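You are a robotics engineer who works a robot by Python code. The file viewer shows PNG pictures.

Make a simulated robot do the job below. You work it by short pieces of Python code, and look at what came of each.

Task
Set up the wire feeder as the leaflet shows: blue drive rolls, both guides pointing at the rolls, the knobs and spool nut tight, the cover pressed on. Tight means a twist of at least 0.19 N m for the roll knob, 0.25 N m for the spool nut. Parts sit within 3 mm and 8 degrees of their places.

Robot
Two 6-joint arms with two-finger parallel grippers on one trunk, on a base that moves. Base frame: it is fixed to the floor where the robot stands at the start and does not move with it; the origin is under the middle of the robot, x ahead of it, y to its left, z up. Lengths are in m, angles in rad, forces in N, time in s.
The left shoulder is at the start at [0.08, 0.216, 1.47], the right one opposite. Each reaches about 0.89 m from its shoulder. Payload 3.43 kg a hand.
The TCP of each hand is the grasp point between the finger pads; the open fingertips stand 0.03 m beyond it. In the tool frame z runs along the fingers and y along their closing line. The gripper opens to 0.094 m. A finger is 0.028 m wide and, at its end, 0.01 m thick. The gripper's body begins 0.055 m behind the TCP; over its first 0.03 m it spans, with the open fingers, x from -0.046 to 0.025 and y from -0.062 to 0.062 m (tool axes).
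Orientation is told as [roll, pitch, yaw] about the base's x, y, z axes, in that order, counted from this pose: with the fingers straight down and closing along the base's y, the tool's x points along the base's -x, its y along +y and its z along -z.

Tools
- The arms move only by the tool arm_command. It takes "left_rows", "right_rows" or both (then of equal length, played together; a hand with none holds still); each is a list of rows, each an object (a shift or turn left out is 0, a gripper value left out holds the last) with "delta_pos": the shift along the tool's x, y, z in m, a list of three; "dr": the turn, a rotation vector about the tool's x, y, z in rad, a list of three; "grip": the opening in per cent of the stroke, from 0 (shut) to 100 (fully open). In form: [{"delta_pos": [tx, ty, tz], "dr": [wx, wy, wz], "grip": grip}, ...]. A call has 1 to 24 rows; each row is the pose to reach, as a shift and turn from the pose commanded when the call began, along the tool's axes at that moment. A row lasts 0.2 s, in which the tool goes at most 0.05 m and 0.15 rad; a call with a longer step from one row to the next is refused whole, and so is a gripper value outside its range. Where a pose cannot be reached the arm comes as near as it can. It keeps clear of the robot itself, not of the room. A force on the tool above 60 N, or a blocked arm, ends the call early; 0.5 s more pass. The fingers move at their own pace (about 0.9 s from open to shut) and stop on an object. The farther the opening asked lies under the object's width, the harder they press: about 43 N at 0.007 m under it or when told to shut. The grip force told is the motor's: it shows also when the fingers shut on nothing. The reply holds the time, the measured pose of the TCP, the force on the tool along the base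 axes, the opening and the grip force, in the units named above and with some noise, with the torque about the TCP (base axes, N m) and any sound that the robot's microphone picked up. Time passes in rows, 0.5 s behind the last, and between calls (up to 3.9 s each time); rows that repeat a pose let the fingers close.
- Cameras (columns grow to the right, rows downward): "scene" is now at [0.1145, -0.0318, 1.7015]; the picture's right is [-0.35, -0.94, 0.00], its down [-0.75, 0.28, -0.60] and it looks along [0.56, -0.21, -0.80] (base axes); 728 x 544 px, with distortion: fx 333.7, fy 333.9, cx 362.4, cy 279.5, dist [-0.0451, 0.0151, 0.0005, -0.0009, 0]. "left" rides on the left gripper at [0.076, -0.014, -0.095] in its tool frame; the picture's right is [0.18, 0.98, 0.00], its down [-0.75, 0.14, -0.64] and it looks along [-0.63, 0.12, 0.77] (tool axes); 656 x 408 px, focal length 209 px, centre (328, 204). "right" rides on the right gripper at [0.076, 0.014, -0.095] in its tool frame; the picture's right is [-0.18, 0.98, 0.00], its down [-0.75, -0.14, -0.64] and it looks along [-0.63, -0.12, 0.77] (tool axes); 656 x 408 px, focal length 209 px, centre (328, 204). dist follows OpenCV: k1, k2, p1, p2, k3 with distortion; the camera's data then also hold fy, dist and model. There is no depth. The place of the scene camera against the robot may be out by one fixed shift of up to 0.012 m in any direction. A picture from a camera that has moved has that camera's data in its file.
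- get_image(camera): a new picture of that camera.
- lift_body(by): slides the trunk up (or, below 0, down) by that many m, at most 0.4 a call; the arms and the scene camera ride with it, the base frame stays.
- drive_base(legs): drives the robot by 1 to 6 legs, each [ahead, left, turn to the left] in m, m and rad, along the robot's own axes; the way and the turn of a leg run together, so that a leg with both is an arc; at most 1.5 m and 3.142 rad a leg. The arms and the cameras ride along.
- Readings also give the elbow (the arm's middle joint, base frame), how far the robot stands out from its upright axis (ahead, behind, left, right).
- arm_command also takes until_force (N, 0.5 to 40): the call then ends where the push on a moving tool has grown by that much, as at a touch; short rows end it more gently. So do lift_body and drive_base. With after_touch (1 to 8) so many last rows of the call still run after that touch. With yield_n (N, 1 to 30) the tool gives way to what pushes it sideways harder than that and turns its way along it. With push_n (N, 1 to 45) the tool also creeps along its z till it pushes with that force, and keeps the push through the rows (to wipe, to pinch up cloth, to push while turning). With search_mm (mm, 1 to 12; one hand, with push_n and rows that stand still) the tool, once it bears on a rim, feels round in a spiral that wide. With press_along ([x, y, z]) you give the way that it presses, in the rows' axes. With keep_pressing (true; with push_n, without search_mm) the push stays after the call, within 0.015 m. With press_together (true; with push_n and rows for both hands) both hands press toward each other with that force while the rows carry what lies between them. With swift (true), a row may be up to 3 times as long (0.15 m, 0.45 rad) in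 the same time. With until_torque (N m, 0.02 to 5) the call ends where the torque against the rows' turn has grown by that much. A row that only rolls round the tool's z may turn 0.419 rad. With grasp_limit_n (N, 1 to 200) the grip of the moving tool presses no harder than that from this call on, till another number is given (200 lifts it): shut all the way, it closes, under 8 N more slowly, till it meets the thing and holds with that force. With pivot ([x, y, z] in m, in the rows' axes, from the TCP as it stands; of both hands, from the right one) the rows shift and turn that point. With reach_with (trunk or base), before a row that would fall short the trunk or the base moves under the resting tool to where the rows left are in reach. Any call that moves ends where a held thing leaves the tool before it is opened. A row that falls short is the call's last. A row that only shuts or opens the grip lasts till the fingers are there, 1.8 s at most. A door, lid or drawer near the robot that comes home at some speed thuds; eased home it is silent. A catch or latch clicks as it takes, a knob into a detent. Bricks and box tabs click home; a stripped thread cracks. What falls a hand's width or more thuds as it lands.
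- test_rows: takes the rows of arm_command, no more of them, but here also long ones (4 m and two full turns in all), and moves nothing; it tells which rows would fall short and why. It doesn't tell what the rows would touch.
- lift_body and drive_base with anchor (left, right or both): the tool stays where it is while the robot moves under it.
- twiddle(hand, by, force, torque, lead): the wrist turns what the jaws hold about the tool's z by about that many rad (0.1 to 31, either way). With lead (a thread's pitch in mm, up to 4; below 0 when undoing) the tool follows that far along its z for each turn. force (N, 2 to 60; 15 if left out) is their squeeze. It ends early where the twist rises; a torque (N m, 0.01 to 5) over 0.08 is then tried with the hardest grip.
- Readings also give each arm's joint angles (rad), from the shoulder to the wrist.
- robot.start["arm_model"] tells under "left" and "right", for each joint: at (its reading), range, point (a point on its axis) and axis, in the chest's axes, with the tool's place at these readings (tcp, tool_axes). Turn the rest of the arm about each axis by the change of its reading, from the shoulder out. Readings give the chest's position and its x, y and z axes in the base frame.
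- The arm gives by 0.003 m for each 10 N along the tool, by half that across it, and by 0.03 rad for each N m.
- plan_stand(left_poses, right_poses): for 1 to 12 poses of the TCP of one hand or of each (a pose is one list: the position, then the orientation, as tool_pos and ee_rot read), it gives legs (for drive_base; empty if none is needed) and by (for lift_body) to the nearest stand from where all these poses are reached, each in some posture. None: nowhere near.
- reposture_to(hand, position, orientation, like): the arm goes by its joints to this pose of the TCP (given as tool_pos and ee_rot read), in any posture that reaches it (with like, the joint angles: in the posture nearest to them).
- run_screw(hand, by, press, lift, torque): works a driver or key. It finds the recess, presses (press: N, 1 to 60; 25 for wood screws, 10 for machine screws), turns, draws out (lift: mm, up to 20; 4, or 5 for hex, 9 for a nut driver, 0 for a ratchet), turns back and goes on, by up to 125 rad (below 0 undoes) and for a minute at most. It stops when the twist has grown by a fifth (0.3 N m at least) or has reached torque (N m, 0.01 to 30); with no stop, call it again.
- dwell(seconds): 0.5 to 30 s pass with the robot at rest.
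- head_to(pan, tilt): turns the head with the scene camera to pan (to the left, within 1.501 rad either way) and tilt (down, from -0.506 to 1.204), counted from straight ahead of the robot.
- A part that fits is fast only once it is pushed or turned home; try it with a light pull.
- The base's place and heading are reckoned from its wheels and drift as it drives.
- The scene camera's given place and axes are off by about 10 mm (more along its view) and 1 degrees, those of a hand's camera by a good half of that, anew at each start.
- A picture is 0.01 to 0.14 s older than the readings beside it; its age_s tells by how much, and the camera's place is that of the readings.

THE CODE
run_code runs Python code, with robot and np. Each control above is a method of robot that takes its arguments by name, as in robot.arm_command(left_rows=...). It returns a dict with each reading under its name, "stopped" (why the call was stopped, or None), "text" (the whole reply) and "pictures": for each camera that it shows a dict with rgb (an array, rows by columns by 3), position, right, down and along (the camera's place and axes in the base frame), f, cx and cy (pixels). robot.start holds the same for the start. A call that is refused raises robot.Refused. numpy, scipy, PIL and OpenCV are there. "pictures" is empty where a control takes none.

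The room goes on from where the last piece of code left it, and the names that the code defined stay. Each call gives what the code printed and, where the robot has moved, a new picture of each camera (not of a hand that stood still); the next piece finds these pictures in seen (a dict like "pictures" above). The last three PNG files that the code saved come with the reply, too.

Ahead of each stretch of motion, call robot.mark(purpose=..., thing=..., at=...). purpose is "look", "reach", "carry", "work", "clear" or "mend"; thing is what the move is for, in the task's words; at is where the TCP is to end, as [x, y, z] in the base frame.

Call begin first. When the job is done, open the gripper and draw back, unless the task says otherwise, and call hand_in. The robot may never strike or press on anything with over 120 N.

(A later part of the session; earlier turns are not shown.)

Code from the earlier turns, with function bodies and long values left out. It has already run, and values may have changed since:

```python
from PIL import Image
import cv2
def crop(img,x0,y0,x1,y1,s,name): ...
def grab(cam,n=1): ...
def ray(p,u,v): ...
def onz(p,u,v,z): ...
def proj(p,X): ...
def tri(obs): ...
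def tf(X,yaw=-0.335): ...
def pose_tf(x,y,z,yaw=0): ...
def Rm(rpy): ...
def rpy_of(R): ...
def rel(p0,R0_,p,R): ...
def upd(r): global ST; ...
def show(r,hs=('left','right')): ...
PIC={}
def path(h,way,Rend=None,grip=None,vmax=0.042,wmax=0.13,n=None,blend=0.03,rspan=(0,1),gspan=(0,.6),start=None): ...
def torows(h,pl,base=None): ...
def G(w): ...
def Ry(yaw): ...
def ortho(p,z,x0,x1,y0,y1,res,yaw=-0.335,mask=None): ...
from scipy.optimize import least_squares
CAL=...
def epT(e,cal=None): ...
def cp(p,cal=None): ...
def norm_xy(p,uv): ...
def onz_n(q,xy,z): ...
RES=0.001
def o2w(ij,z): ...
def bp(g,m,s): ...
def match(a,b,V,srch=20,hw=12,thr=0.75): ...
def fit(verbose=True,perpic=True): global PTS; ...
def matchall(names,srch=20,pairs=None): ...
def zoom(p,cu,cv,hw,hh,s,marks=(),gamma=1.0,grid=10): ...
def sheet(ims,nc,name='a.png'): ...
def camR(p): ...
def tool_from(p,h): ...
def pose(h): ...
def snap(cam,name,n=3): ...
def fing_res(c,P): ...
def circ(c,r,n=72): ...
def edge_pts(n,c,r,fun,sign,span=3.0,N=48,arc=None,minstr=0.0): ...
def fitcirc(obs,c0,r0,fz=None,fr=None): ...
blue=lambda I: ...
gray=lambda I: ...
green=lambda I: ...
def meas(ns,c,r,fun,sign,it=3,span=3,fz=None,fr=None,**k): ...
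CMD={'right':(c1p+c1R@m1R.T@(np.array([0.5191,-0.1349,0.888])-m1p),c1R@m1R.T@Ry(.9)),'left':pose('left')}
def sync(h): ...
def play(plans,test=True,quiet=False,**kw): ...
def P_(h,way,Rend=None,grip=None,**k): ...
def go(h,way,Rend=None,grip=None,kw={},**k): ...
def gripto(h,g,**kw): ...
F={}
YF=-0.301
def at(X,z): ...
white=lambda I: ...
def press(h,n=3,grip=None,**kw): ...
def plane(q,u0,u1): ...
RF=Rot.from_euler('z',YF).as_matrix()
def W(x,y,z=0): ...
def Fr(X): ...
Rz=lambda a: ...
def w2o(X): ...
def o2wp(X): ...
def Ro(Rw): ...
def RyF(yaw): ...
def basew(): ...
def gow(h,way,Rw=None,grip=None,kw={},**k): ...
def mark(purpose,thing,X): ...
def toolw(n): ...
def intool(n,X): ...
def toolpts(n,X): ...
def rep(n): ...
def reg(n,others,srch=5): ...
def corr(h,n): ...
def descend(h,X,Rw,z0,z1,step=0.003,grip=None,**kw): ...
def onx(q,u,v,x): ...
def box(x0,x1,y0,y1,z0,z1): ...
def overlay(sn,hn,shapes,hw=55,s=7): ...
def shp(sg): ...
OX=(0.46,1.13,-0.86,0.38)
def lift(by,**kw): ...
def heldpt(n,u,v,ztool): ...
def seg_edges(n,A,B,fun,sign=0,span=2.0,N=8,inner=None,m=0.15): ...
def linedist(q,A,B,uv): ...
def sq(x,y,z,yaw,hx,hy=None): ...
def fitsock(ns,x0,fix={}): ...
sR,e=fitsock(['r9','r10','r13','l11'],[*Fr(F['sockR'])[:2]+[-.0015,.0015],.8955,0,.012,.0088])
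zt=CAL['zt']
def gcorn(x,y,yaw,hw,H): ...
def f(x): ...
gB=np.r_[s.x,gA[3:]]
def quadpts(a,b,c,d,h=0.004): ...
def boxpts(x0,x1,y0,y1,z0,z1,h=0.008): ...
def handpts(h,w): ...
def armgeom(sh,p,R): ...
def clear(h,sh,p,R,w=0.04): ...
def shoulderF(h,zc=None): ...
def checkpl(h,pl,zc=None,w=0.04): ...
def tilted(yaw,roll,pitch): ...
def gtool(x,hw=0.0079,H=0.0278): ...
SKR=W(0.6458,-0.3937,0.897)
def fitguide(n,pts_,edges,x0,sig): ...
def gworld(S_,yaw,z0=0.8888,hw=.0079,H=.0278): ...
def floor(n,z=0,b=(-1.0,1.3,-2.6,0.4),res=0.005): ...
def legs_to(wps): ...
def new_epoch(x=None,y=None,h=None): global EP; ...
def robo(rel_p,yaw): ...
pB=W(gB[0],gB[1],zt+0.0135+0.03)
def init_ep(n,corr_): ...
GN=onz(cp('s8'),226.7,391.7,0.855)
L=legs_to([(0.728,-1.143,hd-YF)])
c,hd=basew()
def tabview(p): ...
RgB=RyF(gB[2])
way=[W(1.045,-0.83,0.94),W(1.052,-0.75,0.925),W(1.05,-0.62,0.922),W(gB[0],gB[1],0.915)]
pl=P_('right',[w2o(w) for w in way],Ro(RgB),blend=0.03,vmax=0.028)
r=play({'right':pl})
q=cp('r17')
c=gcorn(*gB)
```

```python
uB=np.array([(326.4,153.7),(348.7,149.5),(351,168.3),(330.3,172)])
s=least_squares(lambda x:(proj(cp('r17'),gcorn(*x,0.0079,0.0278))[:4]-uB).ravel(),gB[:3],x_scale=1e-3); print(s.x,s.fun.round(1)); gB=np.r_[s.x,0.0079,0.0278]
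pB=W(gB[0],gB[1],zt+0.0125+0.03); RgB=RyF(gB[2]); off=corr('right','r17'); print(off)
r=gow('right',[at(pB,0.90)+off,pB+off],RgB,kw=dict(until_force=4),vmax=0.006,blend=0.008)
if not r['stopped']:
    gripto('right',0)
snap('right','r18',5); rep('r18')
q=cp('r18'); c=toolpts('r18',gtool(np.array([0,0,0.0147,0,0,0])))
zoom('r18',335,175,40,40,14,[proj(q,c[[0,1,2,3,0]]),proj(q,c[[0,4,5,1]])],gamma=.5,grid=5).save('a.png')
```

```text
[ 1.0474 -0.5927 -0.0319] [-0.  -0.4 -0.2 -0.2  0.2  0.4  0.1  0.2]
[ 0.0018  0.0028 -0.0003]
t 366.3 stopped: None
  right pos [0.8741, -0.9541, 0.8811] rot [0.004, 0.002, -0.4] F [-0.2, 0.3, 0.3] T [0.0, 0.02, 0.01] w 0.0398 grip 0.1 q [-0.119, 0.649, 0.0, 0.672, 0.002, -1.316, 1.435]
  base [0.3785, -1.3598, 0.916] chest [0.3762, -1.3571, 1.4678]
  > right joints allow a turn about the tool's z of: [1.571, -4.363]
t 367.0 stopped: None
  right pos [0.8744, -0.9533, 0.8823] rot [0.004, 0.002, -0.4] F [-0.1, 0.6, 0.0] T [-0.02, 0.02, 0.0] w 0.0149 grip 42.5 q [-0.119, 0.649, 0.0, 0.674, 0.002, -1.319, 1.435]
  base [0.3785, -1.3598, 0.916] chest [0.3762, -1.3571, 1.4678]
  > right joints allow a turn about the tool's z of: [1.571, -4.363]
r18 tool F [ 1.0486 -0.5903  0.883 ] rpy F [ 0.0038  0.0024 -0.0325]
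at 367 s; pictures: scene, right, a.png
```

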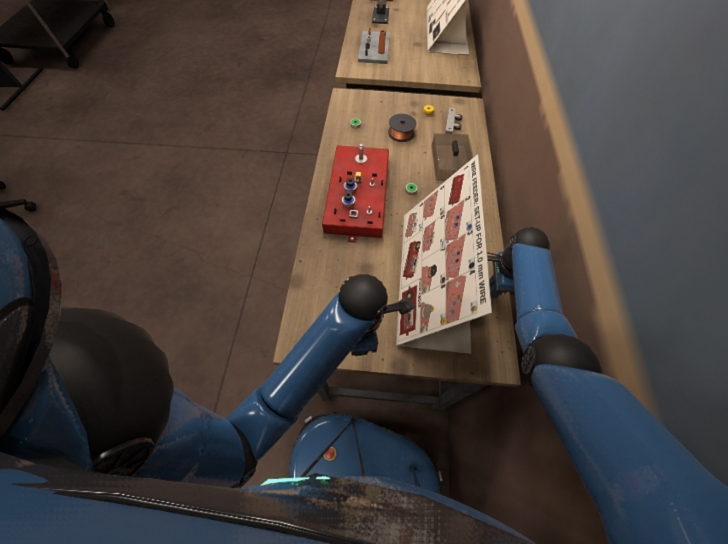

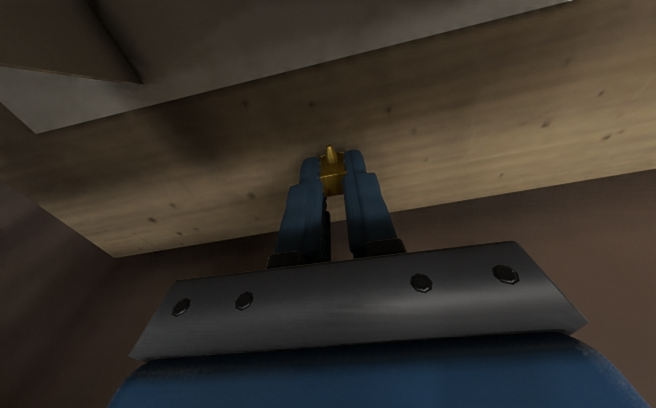

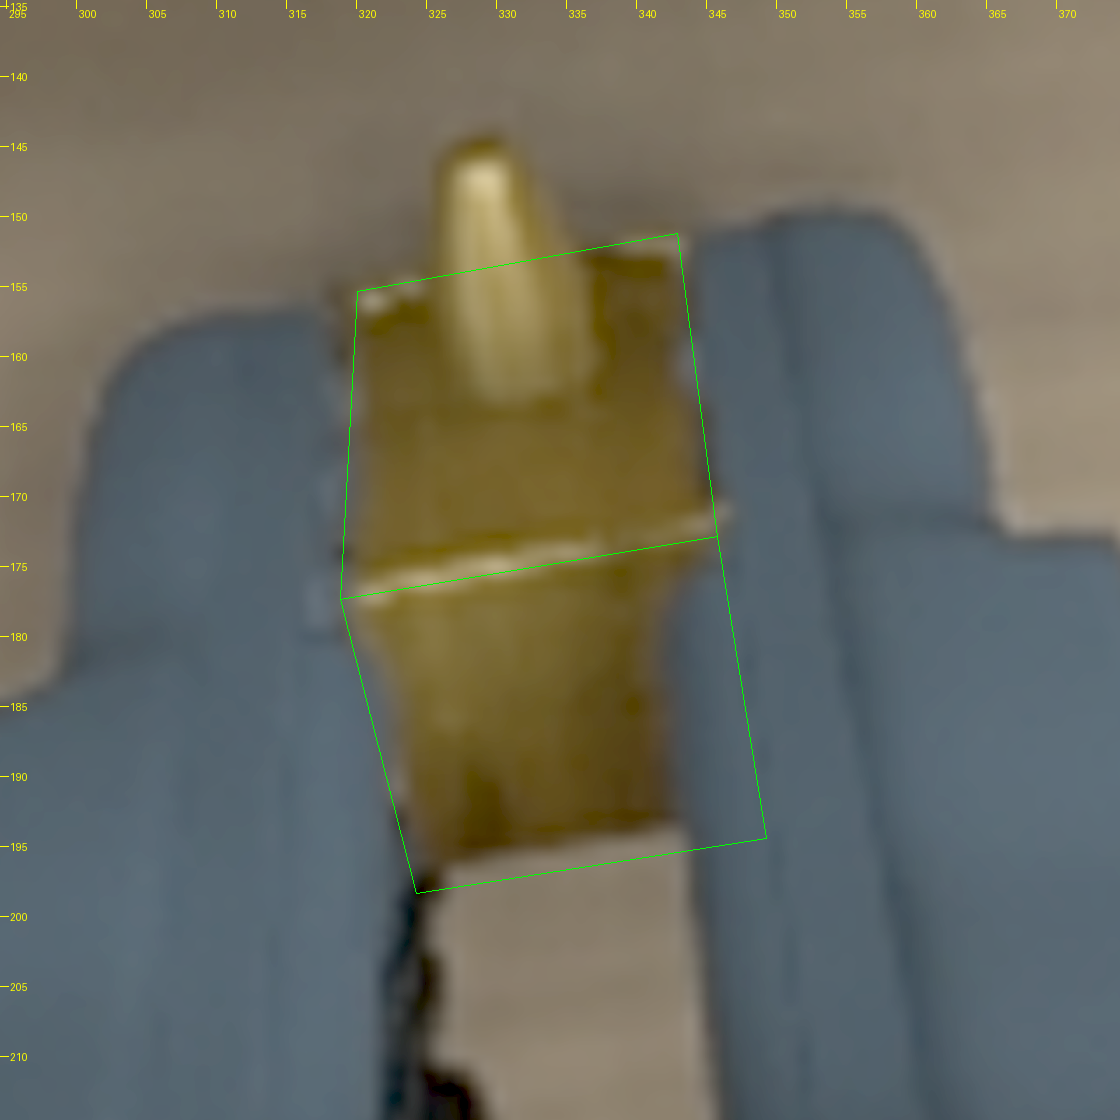

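```python
mark('carry','second wire guide',at(SKR,0.931))
p1,R1=robo([0.33,-0.205,0.985],-1.33)
way=[w2o(W(1.049,-0.597,0.912)),w2o(W(1.052,-0.75,0.925)),w2o(W(1.045,-0.83,0.94)),p1]
pl=P_('right',way,R1,grip=0,gspan=(0,1),blend=0.025,vmax=0.028); checkpl('right',pl,w=.016)
r=play({'right':pl})
if r and not r['stopped']:
    L=legs_to([(0.65,-1.28,1.26),(0.42,-1.29,1.1),(0.13,-1.05,0.65),(0.09,-0.58,0.05),(0.28,-0.18,-0.48)]); print(np.round(L,3))
    r=upd(robot.drive_base(legs=L)); show(r)
```

```text
{'D': 0.664, 'q6': 1.943, 'fore': 0.043, 'upper': 0.103, 'neck': 0.068, 'hand': 0.028, 'wall': 0.024, 'low': 0.86}
t 370.4 stopped: None
  right pos [0.7404, -1.2261, 0.9841] rot [0.004, 0.0, -0.418] F [0.8, -0.1, -1.2] T [0.02, -0.02, -0.03] w 0.0149 grip 43.0 q [-0.024, -0.276, 0.0, 2.218, 0.002, -1.939, 1.358]
  base [0.3785, -1.3598, 0.916] chest [0.376, -1.3574, 1.4678]
  > right joints allow a turn about the tool's z of: [1.571, -4.363]
[[-0.149  0.039 -0.023]
 [-0.097  0.209 -0.16 ]
 [-0.002  0.38  -0.45 ]
 [ 0.125  0.462 -0.6  ]
 [ 0.101  0.436 -0.53 ]]
t 381.1 stopped: None
  left pos [0.5912, -0.399, 0.9942] rot [0.005, -0.03, 1.347] F [0.5, -0.1, 0.2] T [-0.02, 0.03, 0.0] w 0.032 grip 0.0 q [-0.379, -0.213, 0.0, 2.196, -0.016, -2.009, 2.471]
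  right pos [0.3687, -0.6449, 0.9845] rot [0.002, 0.0, -2.084] F [0.2, 0.5, -0.7] T [0.02, 0.02, 0.0] w 0.0149 grip 43.0 q [-0.024, -0.274, 0.0, 2.215, 0.002, -1.939, 1.358]
  base [0.2723, -0.2671, -0.75] chest [0.2733, -0.2669, 1.4663]
at 381 s; pictures: scene, right, left
```

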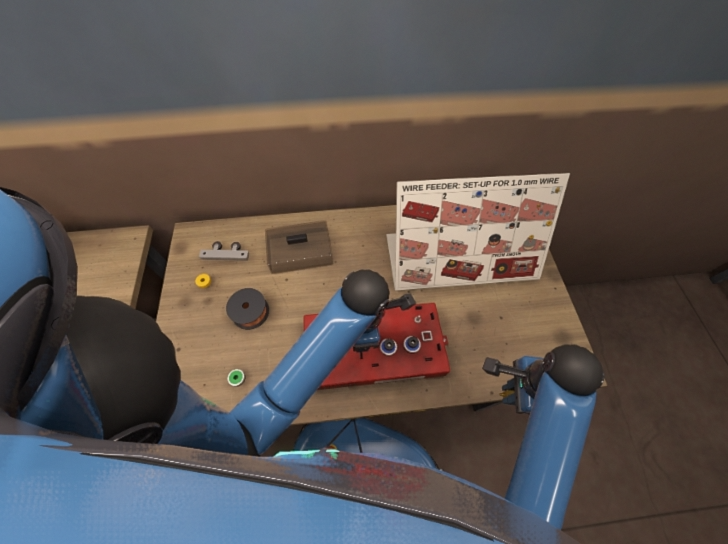

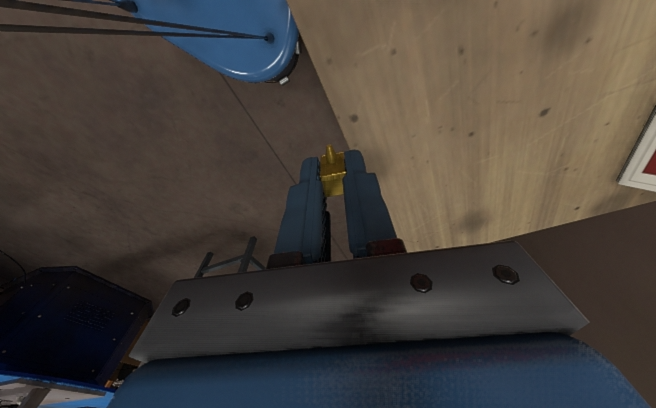

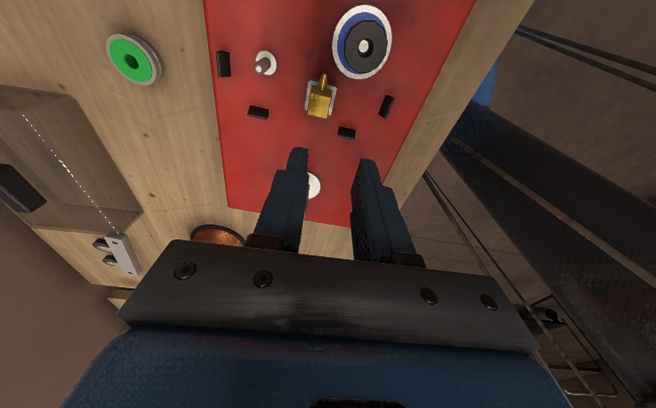

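```python
new_epoch(0.28,-0.18,-0.48)
snap('scene','s16',6); snap('right','r19',4); snap('left','l32',4)
SPT=onz(cp('s8'),233.8,319,0.885)
init_ep('s16',[(GN,(235.7,376.5)),(W(0.6260,-0.3520,.927),(412.7,343.3)),(W(1.105,0.301,zt),(174.5,222.5)),(W(.8015,-.347,zt),(399.5,290))])
c,hd=basew(); print(Fr(c),hd-YF)
reg('s16',['s8','s0'],10); reg('l32',['l29','l25','l16'],8); reg('r19',['s8','r0','s16','l15'],6)
c,hd=basew(); print(Fr(c),hd-YF); rep('r19'); rep('l32'); print(shoulderF('left'),shoulderF('right'))
sheet([zoom('l16',585,60,70,60,6,gamma=.8),zoom('l32',115,255,35,30,12,gamma=.8),zoom('s16',224,252,35,30,12,gamma=.8),zoom('l2',255,195,70,60,6,gamma=.8)],2)
```

```text
[-0.0585 -0.0042 -0.0291] [ 0.7  0.7  0.9 -0.9  1.6 -0.2 -3.3  1.1]
[ 0.2884 -0.187   0.    ] -0.47809865030227267
s16 matches [100, 83] corr [ 0.     -0.0001 -0.0002 -0.0006 -0.      0.0001] zt 0.8390
l32 matches [30, 24, 4] corr [-0.0005 -0.0004  0.0002  0.0013  0.      0.0002] zt 0.8391
r19 matches [33, 24, 24, 25] corr [ 0.0006  0.0004  0.0003 -0.0017 -0.0016  0.001 ] zt 0.8389
[ 0.2894 -0.1873  0.    ] -0.48397284353624687
r19 tool F [ 0.4815 -0.5252  0.985 ] rpy F [ 0.002  -0.0012 -1.8168]
l32 tool F [ 0.6316 -0.2309  0.9949] rpy F [ 0.0095 -0.0274  1.6159]
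[ 0.4607 -0.0333  1.4663] [ 0.2597 -0.4157  1.4663]
at 381 s; pictures: a.png
```

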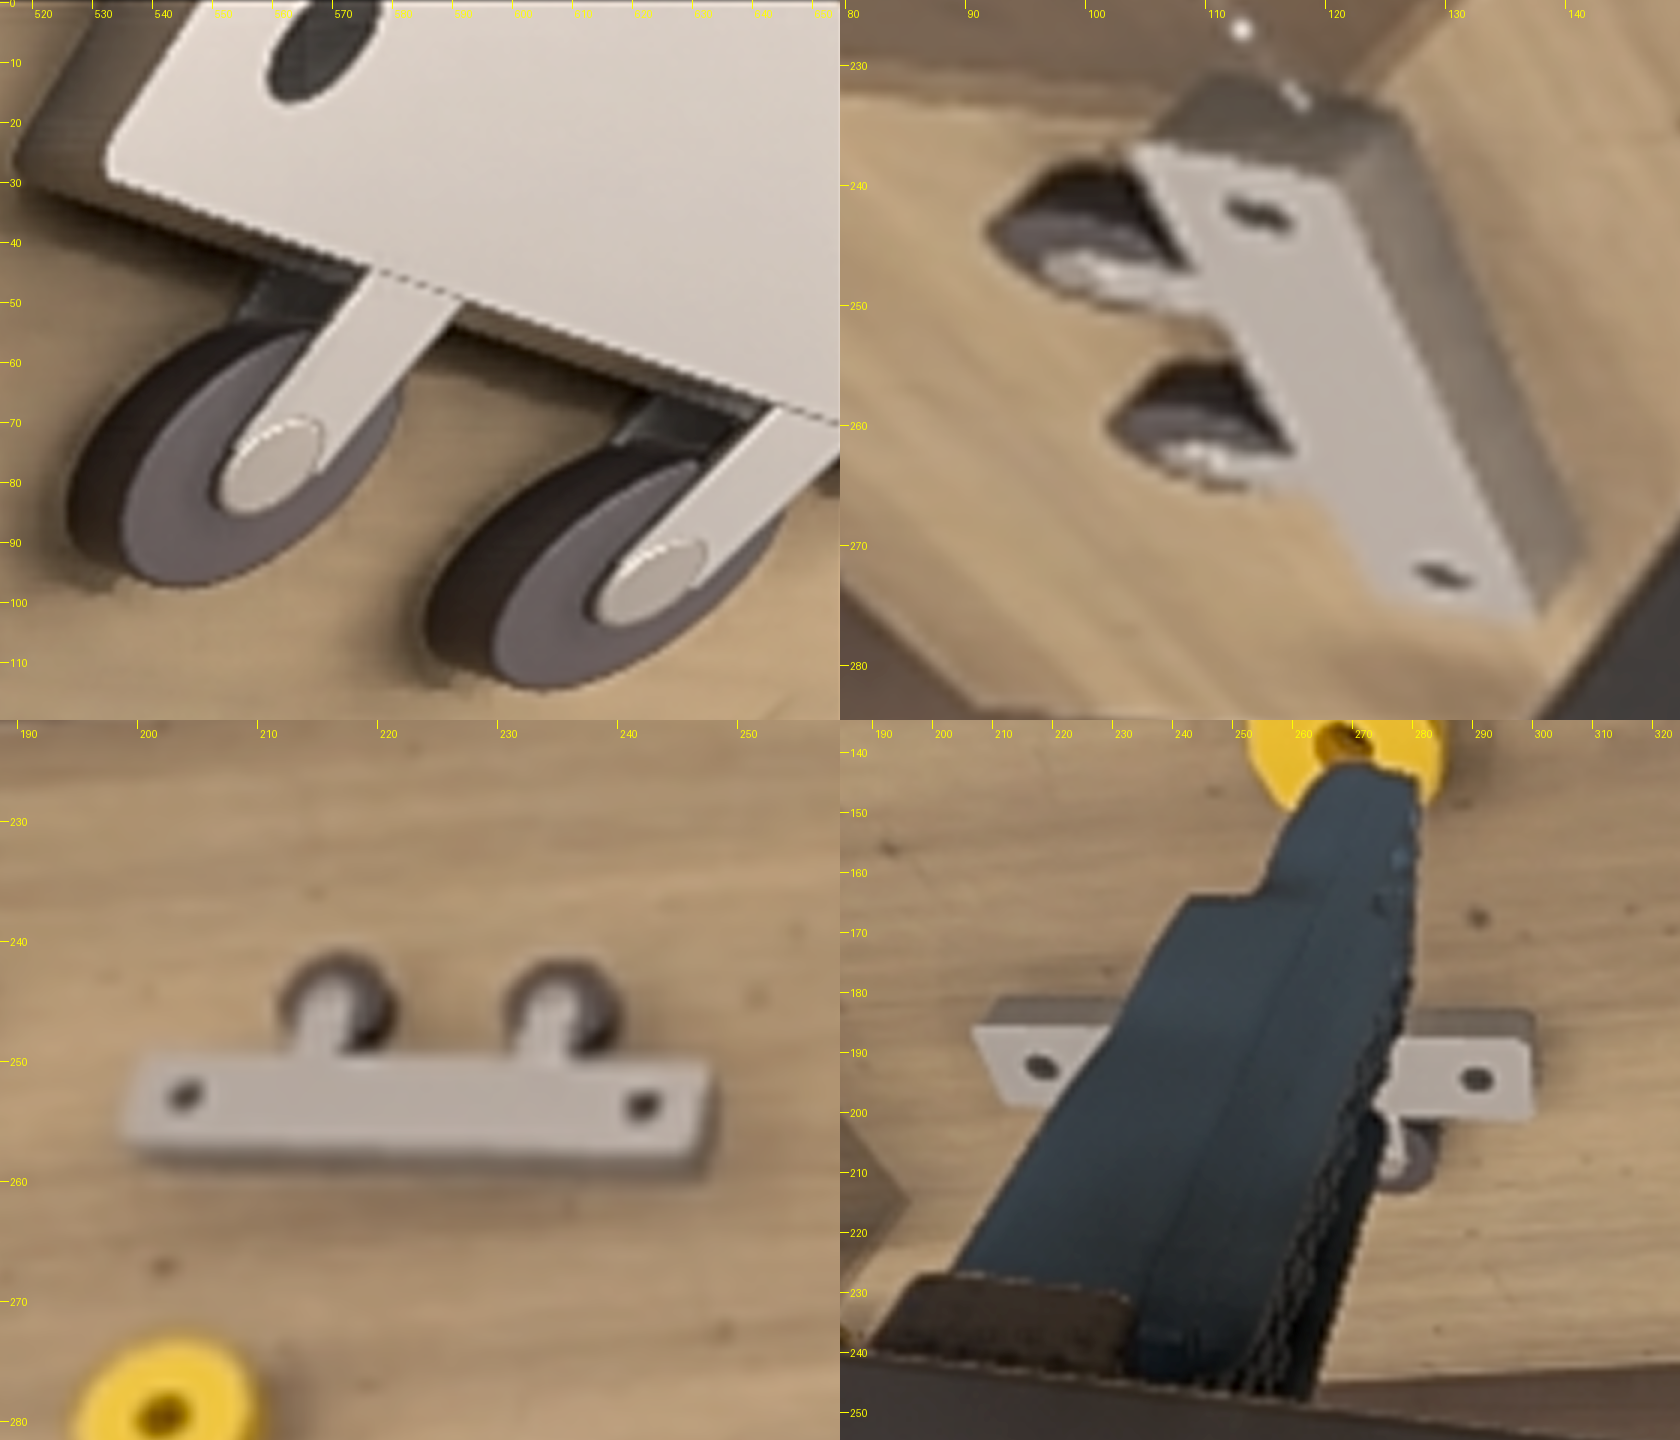

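```python
T=lambda *o: tri([(cp(n),u,v) for n,u,v in o])
hR,e=T(('l2',218.3,192.4),('l32',114.5,242.5),('s16',242.1,253.7),('l16',568,6.5)); print('holeR',Fr(hR),e)
hL,e=T(('l2',290.8,194.4),('l32',130,272.6),('s16',204,252.8)); print('holeL',Fr(hL),e)
za=(hR[2]+hL[2])/2; ac=(hR+hL)/2; d=Fr(hL-hR); ayaw=np.arctan2(d[1],d[0])-np.pi/2; print(np.linalg.norm(d),ayaw,Fr(ac))
loc=lambda X:(Fr(X)-Fr(ac))@Rz(ayaw)
for k,(n,u,v,z) in {'corner back R':('l16',531.5,29,za),'front L':('l2',299.5,187.8,za),'back L':('l2',300,201,za),'front R':('l2',206.5,185.5,za),'fork':('l16',576.5,44,za),'fork2':('l16',591.5,49.5,za),'axleR':('l16',560,77,za+.001),'axleL':('l16',623,96.5,za+.001),'roller edge':('l16',545,97,za-.002)}.items(): print(k,loc(onz(cp(n),u,v,z)))
for k in ('postL','postR'):
    c,r_,e=meas({'postL':['l5','l7','l25','l29','l32'],'postR':['r9','r10','r13','l11']}[k],F[k],0.008,white,-1,span=2); print(k,Fr(c),r_,e); F[k]=c
print('post top',Fr(T(('r9',203.3,86.3),('r10',221.5,146.5),('l13',299.5,42))[0]))
```

```text
holeR [0.9577 0.0784 0.8528] [array([0. , 0.1]), array([0., 0.]), array([0., 0.]), array([ 0., -0.])]
holeL [0.9724 0.1894 0.8529] [array([0., 0.]), array([-0.2,  0. ]), array([0. , 0.1])]
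0.11194067184831563 -0.131302918438156 [0.965  0.1339 0.8528]
corner back R [ 0.0131 -0.0684  0.    ]
front L [-0.013   0.0702  0.    ]
back L [0.0127 0.0692 0.    ]
front R [-0.0127 -0.0697  0.    ]
fork [ 0.0131 -0.0345  0.    ]
fork2 [ 0.0133 -0.0224  0.    ]
axleR [ 0.0303 -0.029   0.001 ]
axleL [0.0305 0.0264 0.001 ]
roller edge [ 0.0431 -0.0253 -0.002 ]
postL [ 0.6912 -0.2678  0.8927] 0.0077846798747701566 0.09694873970003613
postR [ 0.6908 -0.3794  0.8924] 0.007872185898958921 0.09124590961386385
post top [ 0.6906 -0.3803  0.9166]
at 381 s; pictures: none, as the robot has not moved
```

```python
c,r_,e=meas(['l16'],W(*(Fr(ac)+Rz(ayaw)@[0.030,-0.028,-0.002])),0.0135,gray,0,span=2,fz=za-0.002,arc=(YF+ayaw-1.0,YF+ayaw+1.6),N=30); print('roller',loc(c),r_,e)
sync('left'); sync('right')
mark('carry','second wire guide',at(SKR,0.931))
RA=RyF(ayaw+np.pi/2)
wl=[w2o(w) for w in (W(0.72,-0.13,0.995),at(ac,0.965),at(ac,0.915))]; wr=[w2o(w) for w in (W(0.60,-0.43,0.987),at(SKR,0.98),at(SKR,0.962))]
pl=P_('left',wl,Ro(RA),G(0.032),blend=0.05); n=len(pl)
pr=P_('right',wr,Ro(RyF(-np.pi/2)),grip=0,gspan=(0,1),blend=0.03,n=n)
pl=[(p,R,None) for p,R,g in pl]
r=play({'left':pl,'right':pr})
snap('right','r20',5); snap('left','l33',5); reg('r20',['r19','l7','l5','s16','r0']); reg('l33',['l2','l16','l3']); rep('r20'); rep('l33')
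q=cp('r20')
zoom('r20',333,160,55,55,11,[proj(q,sq(*sR[:4],sR[4])),proj(q,sq(*sR[:4],sR[5]))],gamma=.7,grid=5).save('a.png')
```

```text
roller [ 0.0307 -0.0277 -0.002 ] 0.013263230558183117 0.07536708247144258
t 384.3 stopped: None
  left pos [1.01, -0.1336, 0.9178] rot [-0.005, 0.002, 1.171] F [0.3, 0.1, 0.4] T [0.02, 0.03, 0.02] w 0.032 grip 0.1 q [0.813, 0.538, 0.0, 0.983, 0.005, -1.515, 1.11]
  right pos [0.5608, -0.5633, 0.9618] rot [-0.002, 0.002, -1.84] F [-0.2, 0.0, -1.0] T [0.0, 0.02, -0.01] w 0.0149 grip 43.0 q [-0.538, 0.099, 0.0, 1.763, 0.002, -1.864, 1.627]
  base [0.2721, -0.2672, -0.75] chest [0.2707, -0.2693, 1.4676]
  > left joints allow a turn about the tool's z of: [4.014, -1.745]
  > right joints allow a turn about the tool's z of: [1.222, -4.538]
r20 matches [0, 0, 7, 4, 5] corr [-0.      0.0003  0.0006 -0.0008 -0.0002  0.0002] zt 0.8388
l33 matches [60, 35, 38] corr [-0.0004  0.0001 -0.0002 -0.0017  0.0029 -0.0004] zt 0.8388
r20 tool F [ 0.6458 -0.3954  0.9617] rpy F [-0.003   0.0019 -1.5739]
l33 tool F [0.9648 0.1353 0.9175] rpy F [-0.0015  0.0031  1.4388]
at 384 s; pictures: scene, right, left, a.png
```

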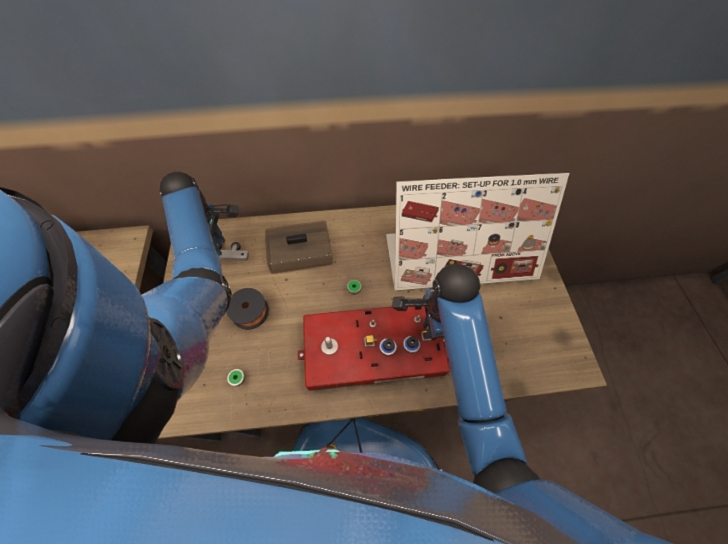

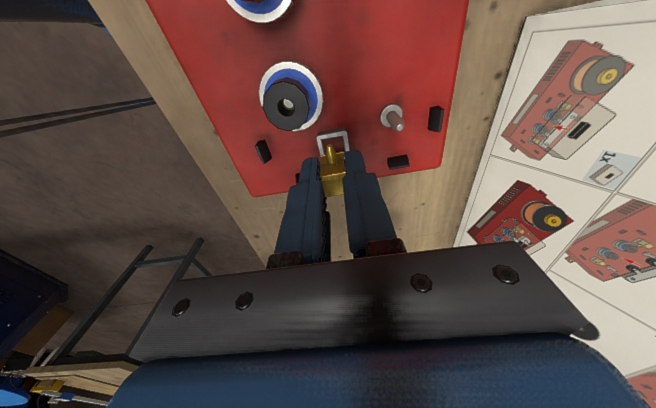

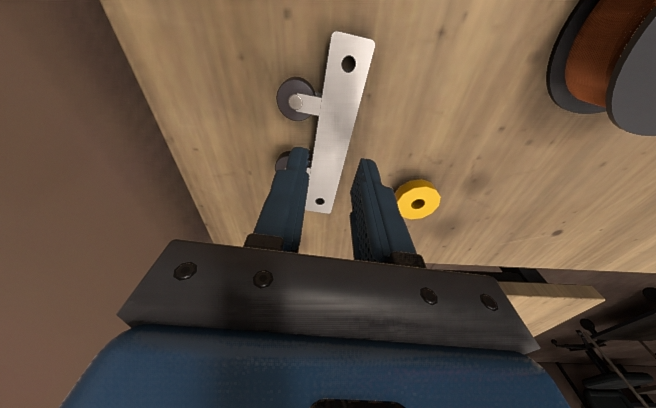

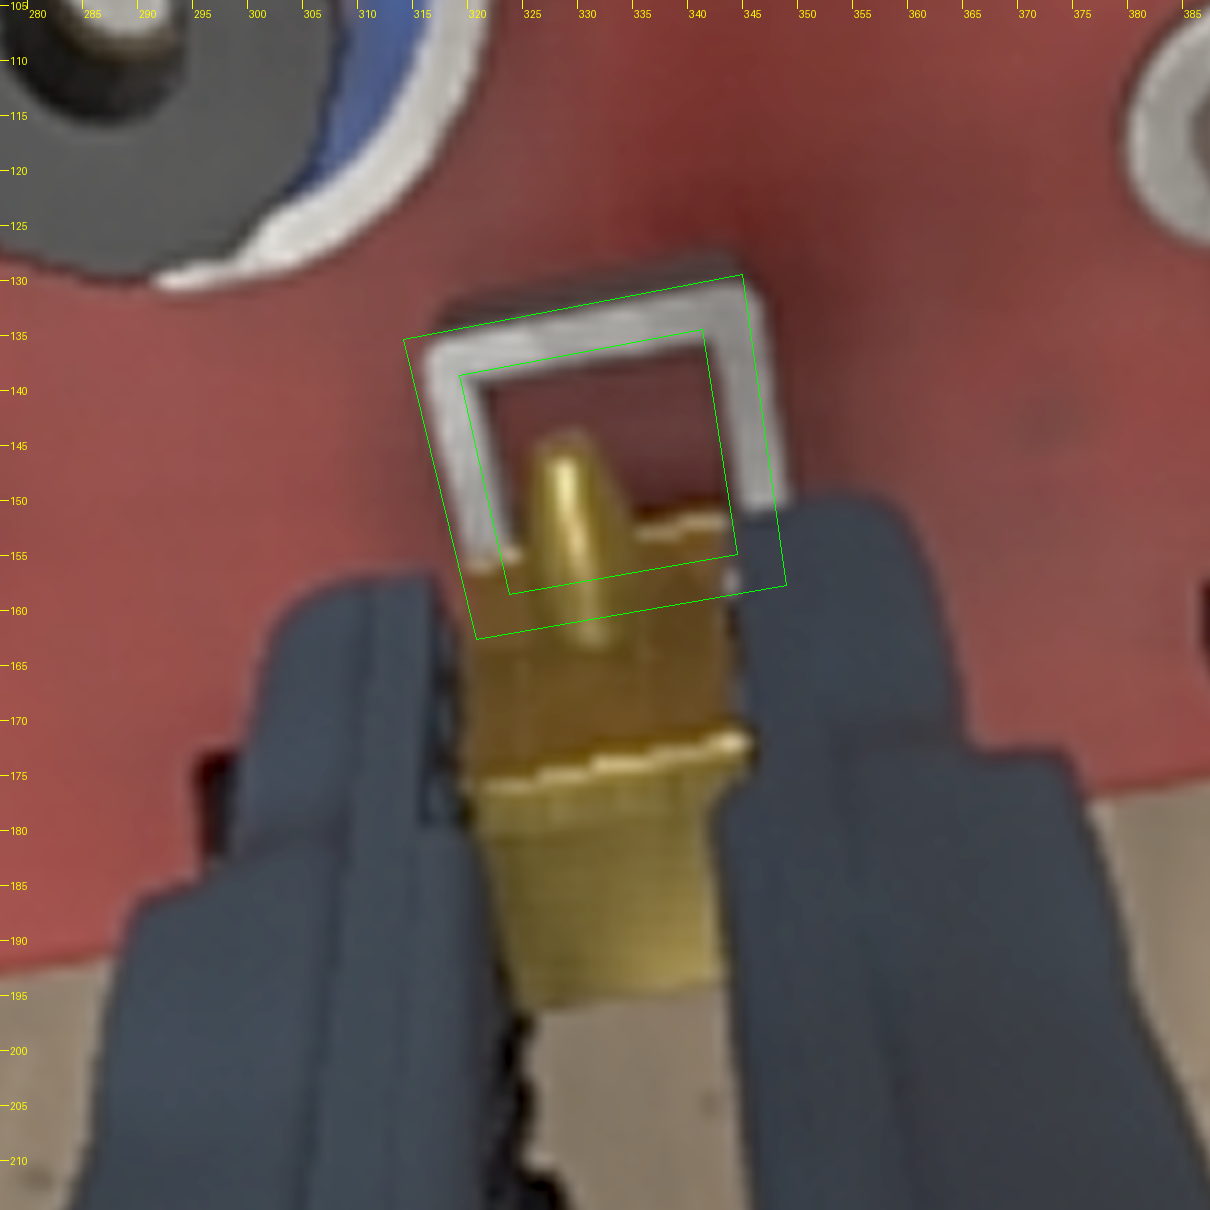

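```python
xg,e=fitguide('r20',{4:(319.8,155.6),5:(343.3,151.3),0:(319,176.7),1:(345.8,171.7)},{(3,2):[(325,196.4),(342,193.9)]},np.array([0,0,.0148,0,0,0]),np.array([.002,.0004,.0007,.01,.01,.02])); print(xg,e)
q=cp('r20')
def f(x):
    I=sq(x[0],x[1],0.897,-0.002,0.0085); O=sq(x[0],x[1],0.897,-0.002,0.0116); u=proj(q,I)
    return np.r_[u[1]-(320.8,139.3),u[0]-(342.4,135.3),linedist(q,I[1],I[2],np.array([(323.8,153)])),linedist(q,I[3],I[0],np.array([(345,150)])),linedist(q,O[1],O[2],np.array([(315.7,137),(319.8,154)])),linedist(q,O[3],O[0],np.array([(346.3,132),(349,148)]))]
s=least_squares(f,[.646,-.394],x_scale=1e-3); print(s.x,s.fun.round(1))
SK=W(s.x[0],s.x[1],0.897); Rp=RyF(-np.pi/2-0.002); off=corr('right','r20'); bt=gtool(xg)[6]
tg=SK-toolw('r20')[1]@bt+off; print(Fr(tg),off)
gow('right',[at(tg,tg[2]+0.012),at(tg,tg[2]+0.005)],Rp,kw=dict(quiet=True),vmax=0.006,blend=0.004)
r=descend('right',tg,Rp,tg[2]+0.005,tg[2]-0.014,0.002,until_force=6)
snap('right','r21',5); rep('r21'); print('bottom',Fr(toolpts('r21',bt)[0]))
zoom('r21',333,170,45,45,12,gamma=.7,grid=5).save('a.png')
```

```text
[-0.0002 -0.      0.0162  0.0015 -0.0098  0.0035] [ 0.6 -1.9 -0.9 -1.4 -0.2 -1.4 -0.3 -0.3  1.9  1.5 -0.1 -0.   2.   0.1 -1.   0.2]
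[ 0.6465 -0.394 ] [-0.3  0.1  0.3 -0.1  0.2  0.  -0.1 -0.   0.2 -0.2]
[ 0.6469 -0.3922  0.9413] [0.0006 0.0013 0.0003]
(resynced right)
t 388.0 stopped: stopped in row 10 (right hand): the force on the tool changed by as much as was asked; the commanded pose now lies on the row's line, as far along as the tool got
  right pos [0.5615, -0.5614, 0.9324] rot [-0.002, 0.002, -1.841] F [-0.2, -0.8, 0.9] T [0.0, -0.02, 0.0] w 0.0149 grip 43.5 q [-0.543, 0.091, 0.0, 1.682, 0.002, -1.773, 1.632]
  base [0.2722, -0.2672, -0.75] chest [0.2704, -0.2691, 1.4675]
  > right joints allow a turn about the tool's z of: [1.222, -4.538]
r21 tool F [ 0.647  -0.3941  0.9319] rpy F [-0.0018  0.0016 -1.5735]
bottom [ 0.6469 -0.3945  0.8879]
at 388 s; pictures: scene, right, a.png
```

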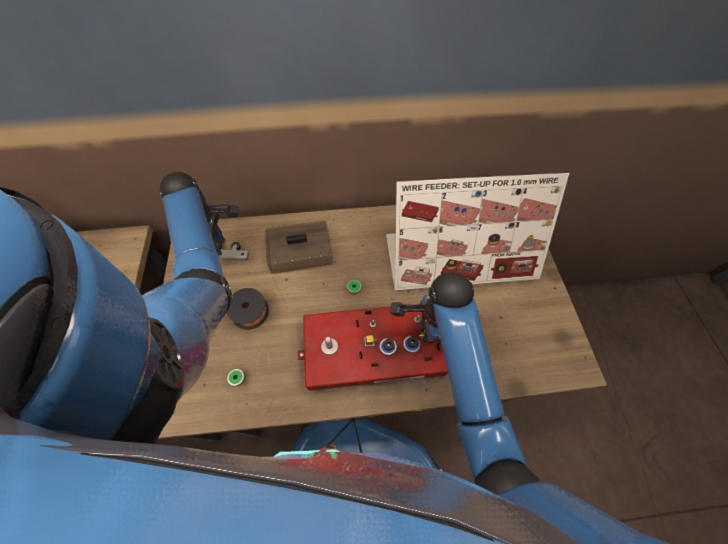

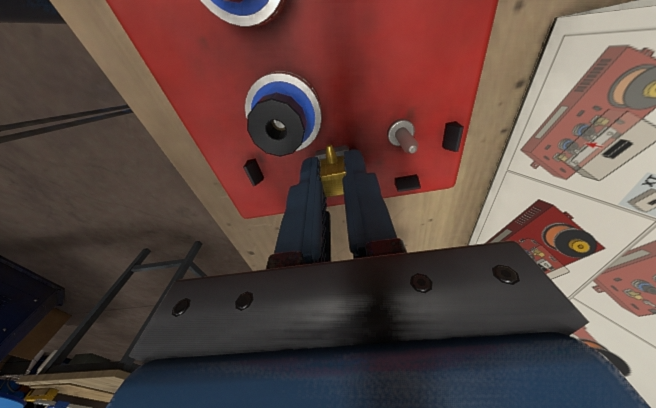

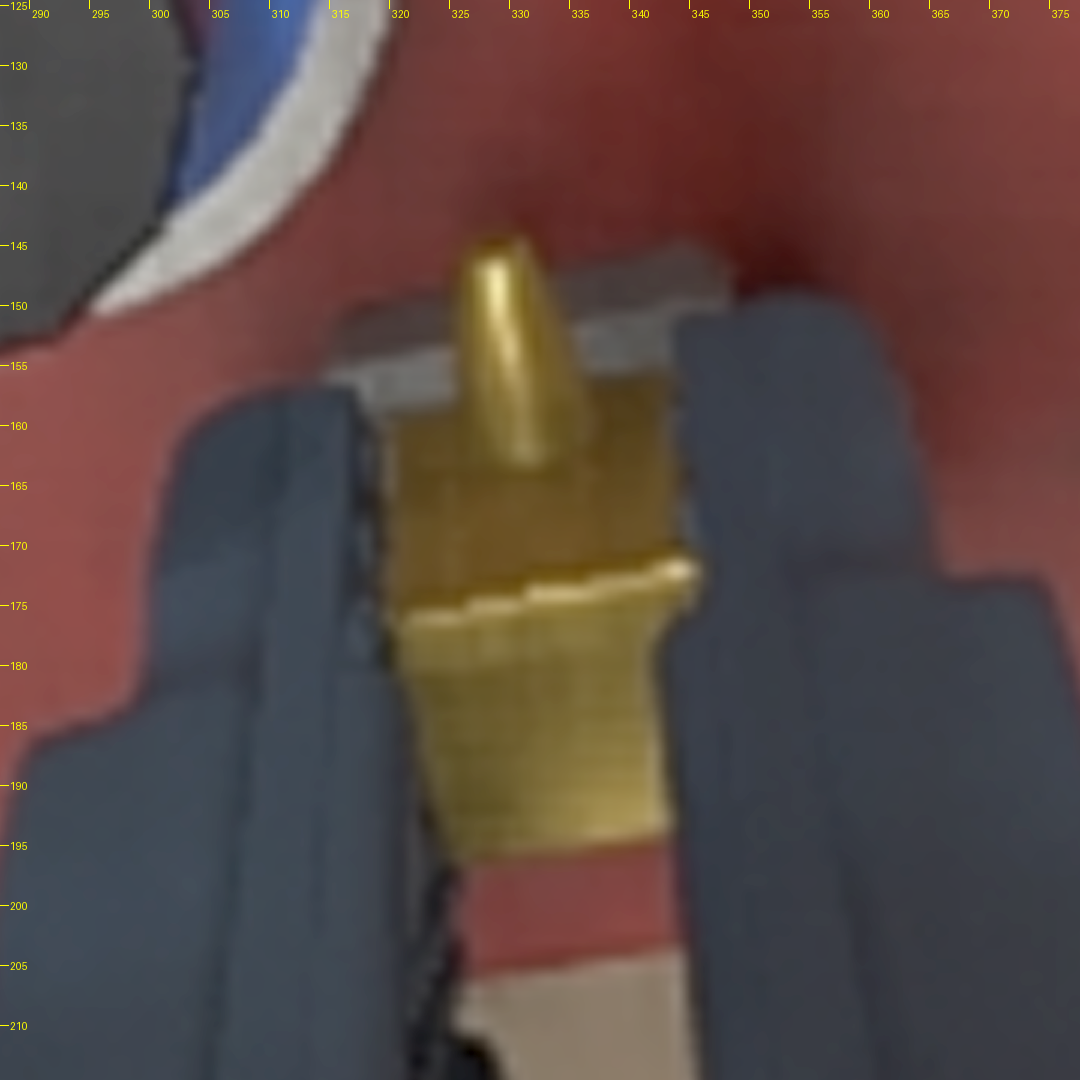

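```python
mark('clear','second wire guide',W(0.58,-0.62,0.99))
p0_,R0_=CMD['right']
pl=[(p0_,R0_,G(.032))]*3+P_('right',[at(p0_,0.985),w2o(W(0.58,-0.62,0.99))],R0_,start=(p0_,R0_),vmax=0.036,blend=0.025)
play({'right':pl})
snap('scene','s17',5); snap('right','r22',3)
h1,r1_,e1=meas(['l33'],hR,0.0045,gray,1,span=2.5,fz=za); h2,r2_,e2=meas(['l33'],hL,0.0045,gray,1,span=2.5,fz=za); print(Fr(h1),r1_,e1,Fr(h2),r2_,e2,np.linalg.norm(h2-h1))
print(intool('l33',[h1,h2,(h1+h2)/2]))
q=cp('l33')
def armw(c,yaw,z):
    R=Rz(YF+yaw); o=[sq(*Fr(c)[:2],z,yaw,0.013,0.070)]
    for s_ in (-1,1): o+=[circ(at(c+R@[0,s_*.056,0],z),.0045),circ(at(c+R@[.0305,s_*.028,0],z-.002),.0133)]
    return o
ac=(h1+h2)/2; d=Fr(h2-h1); ayaw=np.arctan2(d[1],d[0])-np.pi/2; print(ayaw)
sheet([zoom('l33',330,125,70,100,6,[proj(q,o) for o in armw(ac,ayaw,za)],grid=0),zoom('s17',400,340,45,40,9,grid=0)],2)
```

```text
t 391.3 stopped: None
  right pos [0.4373, -0.7636, 0.9908] rot [-0.002, 0.003, -1.841] F [-0.2, 0.0, 0.3] T [-0.02, -0.01, -0.01] w 0.0321 grip 0.1 q [0.084, 0.099, 0.0, 1.857, 0.002, -1.958, 1.005]
  base [0.2721, -0.2672, -0.75] chest [0.2705, -0.2693, 1.4676]
  > right joints allow a turn about the tool's z of: [1.92, -4.014]
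[0.9578 0.0785 0.8528] 0.00432686861708506 0.07232592773680618 [0.9726 0.1893 0.8528] 0.004073164367459122 0.015865026862425628 0.11174791387584515
[[ 0.057  -0.0004  0.0649]
 [-0.0548 -0.0006  0.0645]
 [ 0.0011 -0.0005  0.0647]]
-0.13331390781427843
at 391 s; pictures: scene, right, a.png
```

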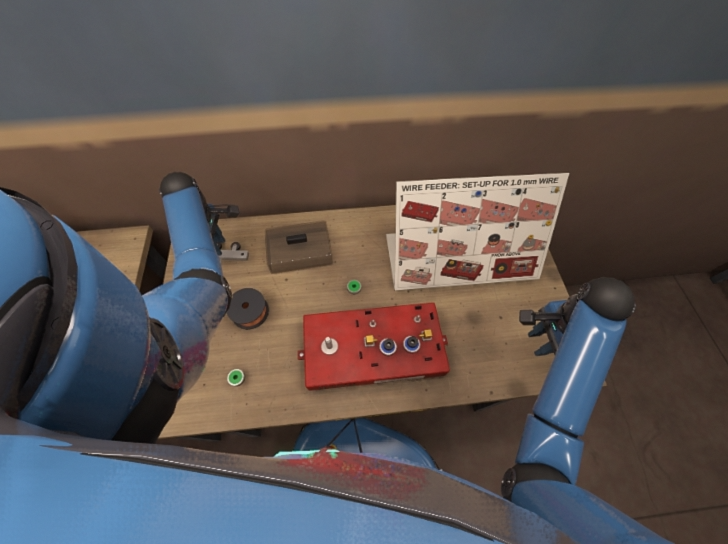

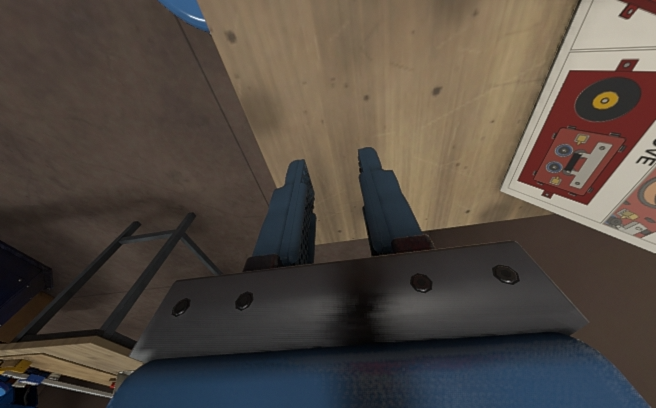

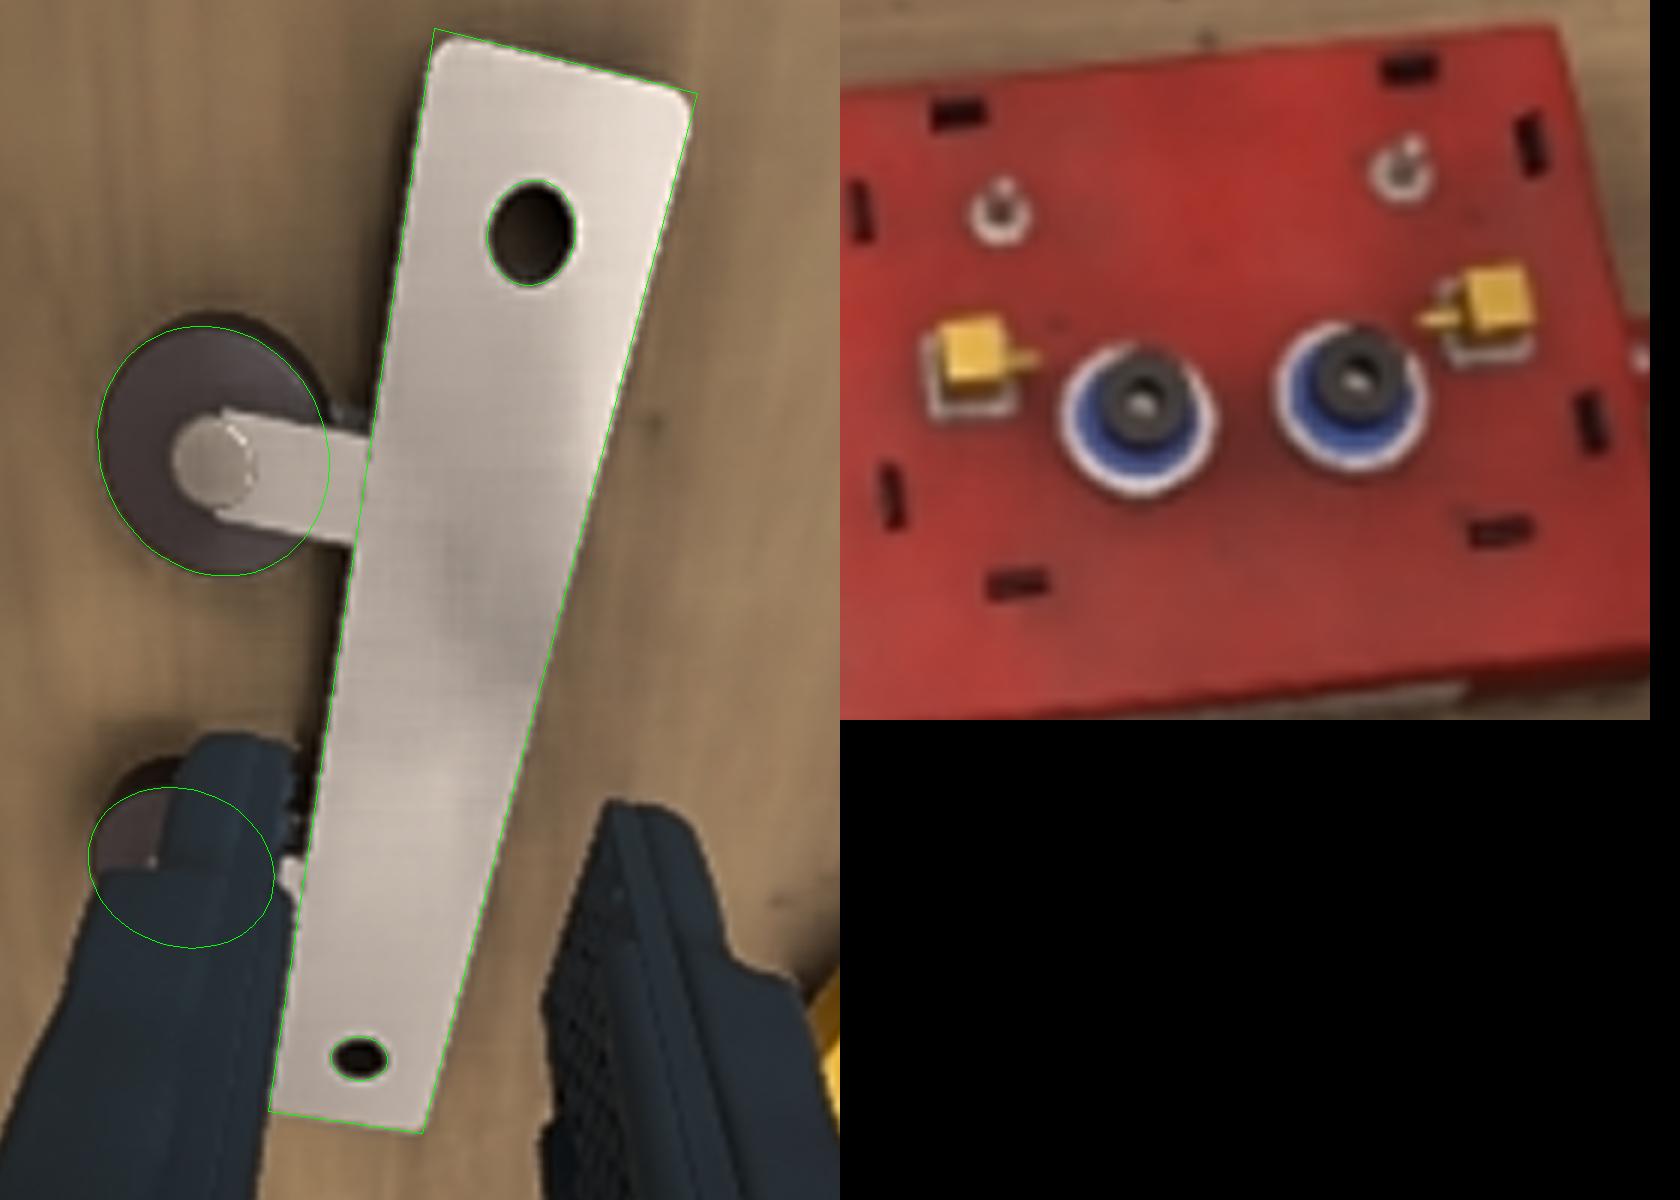

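```python
mark('reach','pressure arm',at(ac,0.871))
RA=RyF(ayaw+np.pi/2); off=corr('left','l33'); print(off)
tg=at(ac,0.8715)+0.0005*RA[:,1]+off
gow('left',[at(tg,0.90+off[2]),at(tg,0.887+off[2])],RA,kw=dict(quiet=True),vmax=0.012,blend=0.005)
snap('left','l34',3)
h1,_,_=meas(['l34'],h1,0.0043,gray,1,span=3,fz=za); h2,_,_=meas(['l34'],h2,0.0043,gray,1,span=2.5,fz=za); m=intool('l34',(h1+h2)/2)[0]; print('middle in tool',m)
tg=tg+toolw('l34')[1]@[m[0],m[1]+0.0005,0]*0.8
r=descend('left',tg,RA,0.887+off[2],tg[2],0.003,until_force=4)
if not r['stopped']: gripto('left',0)
snap('left','l35',4); rep('l35')
Image.fromarray(PIC['l35']['rgb'][:260,200:460]).resize((1040,1040),Image.LANCZOS).save('a.png')
zoom('r22',590,140,66,75,8,grid=0).rotate(90,expand=True).save('b.png')
```

```text
[ 0.     -0.0019 -0.0025]
middle in tool [-0.0004  0.0001  0.0346]
t 394.1 stopped: None
  left pos [1.009, -0.1364, 0.8707] rot [-0.009, -0.001, 1.17] F [0.7, 0.0, 0.3] T [0.02, 0.02, 0.01] w 0.032 grip 0.3 q [0.81, 0.585, 0.0, 0.754, 0.003, -1.332, 1.114]
  base [0.2721, -0.2672, -0.75] chest [0.2706, -0.2692, 1.4676]
  > left joints allow a turn about the tool's z of: [4.014, -1.745]
t 394.9 stopped: None
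  left pos [1.0082, -0.1359, 0.8714] rot [-0.009, -0.001, 1.17] F [0.1, 0.2, 0.0] T [-0.01, 0.04, -0.01] w 0.0256 grip 43.1 q [0.808, 0.586, 0.0, 0.749, 0.003, -1.328, 1.114]
  base [0.2721, -0.2672, -0.75] chest [0.2705, -0.2692, 1.4676]
  > left joints allow a turn about the tool's z of: [4.014, -1.745]
l35 tool F [0.9659 0.1311 0.872 ] rpy F [-0.0041  0.0032  1.4365]
at 395 s; pictures: scene, left, a.png, b.png
```

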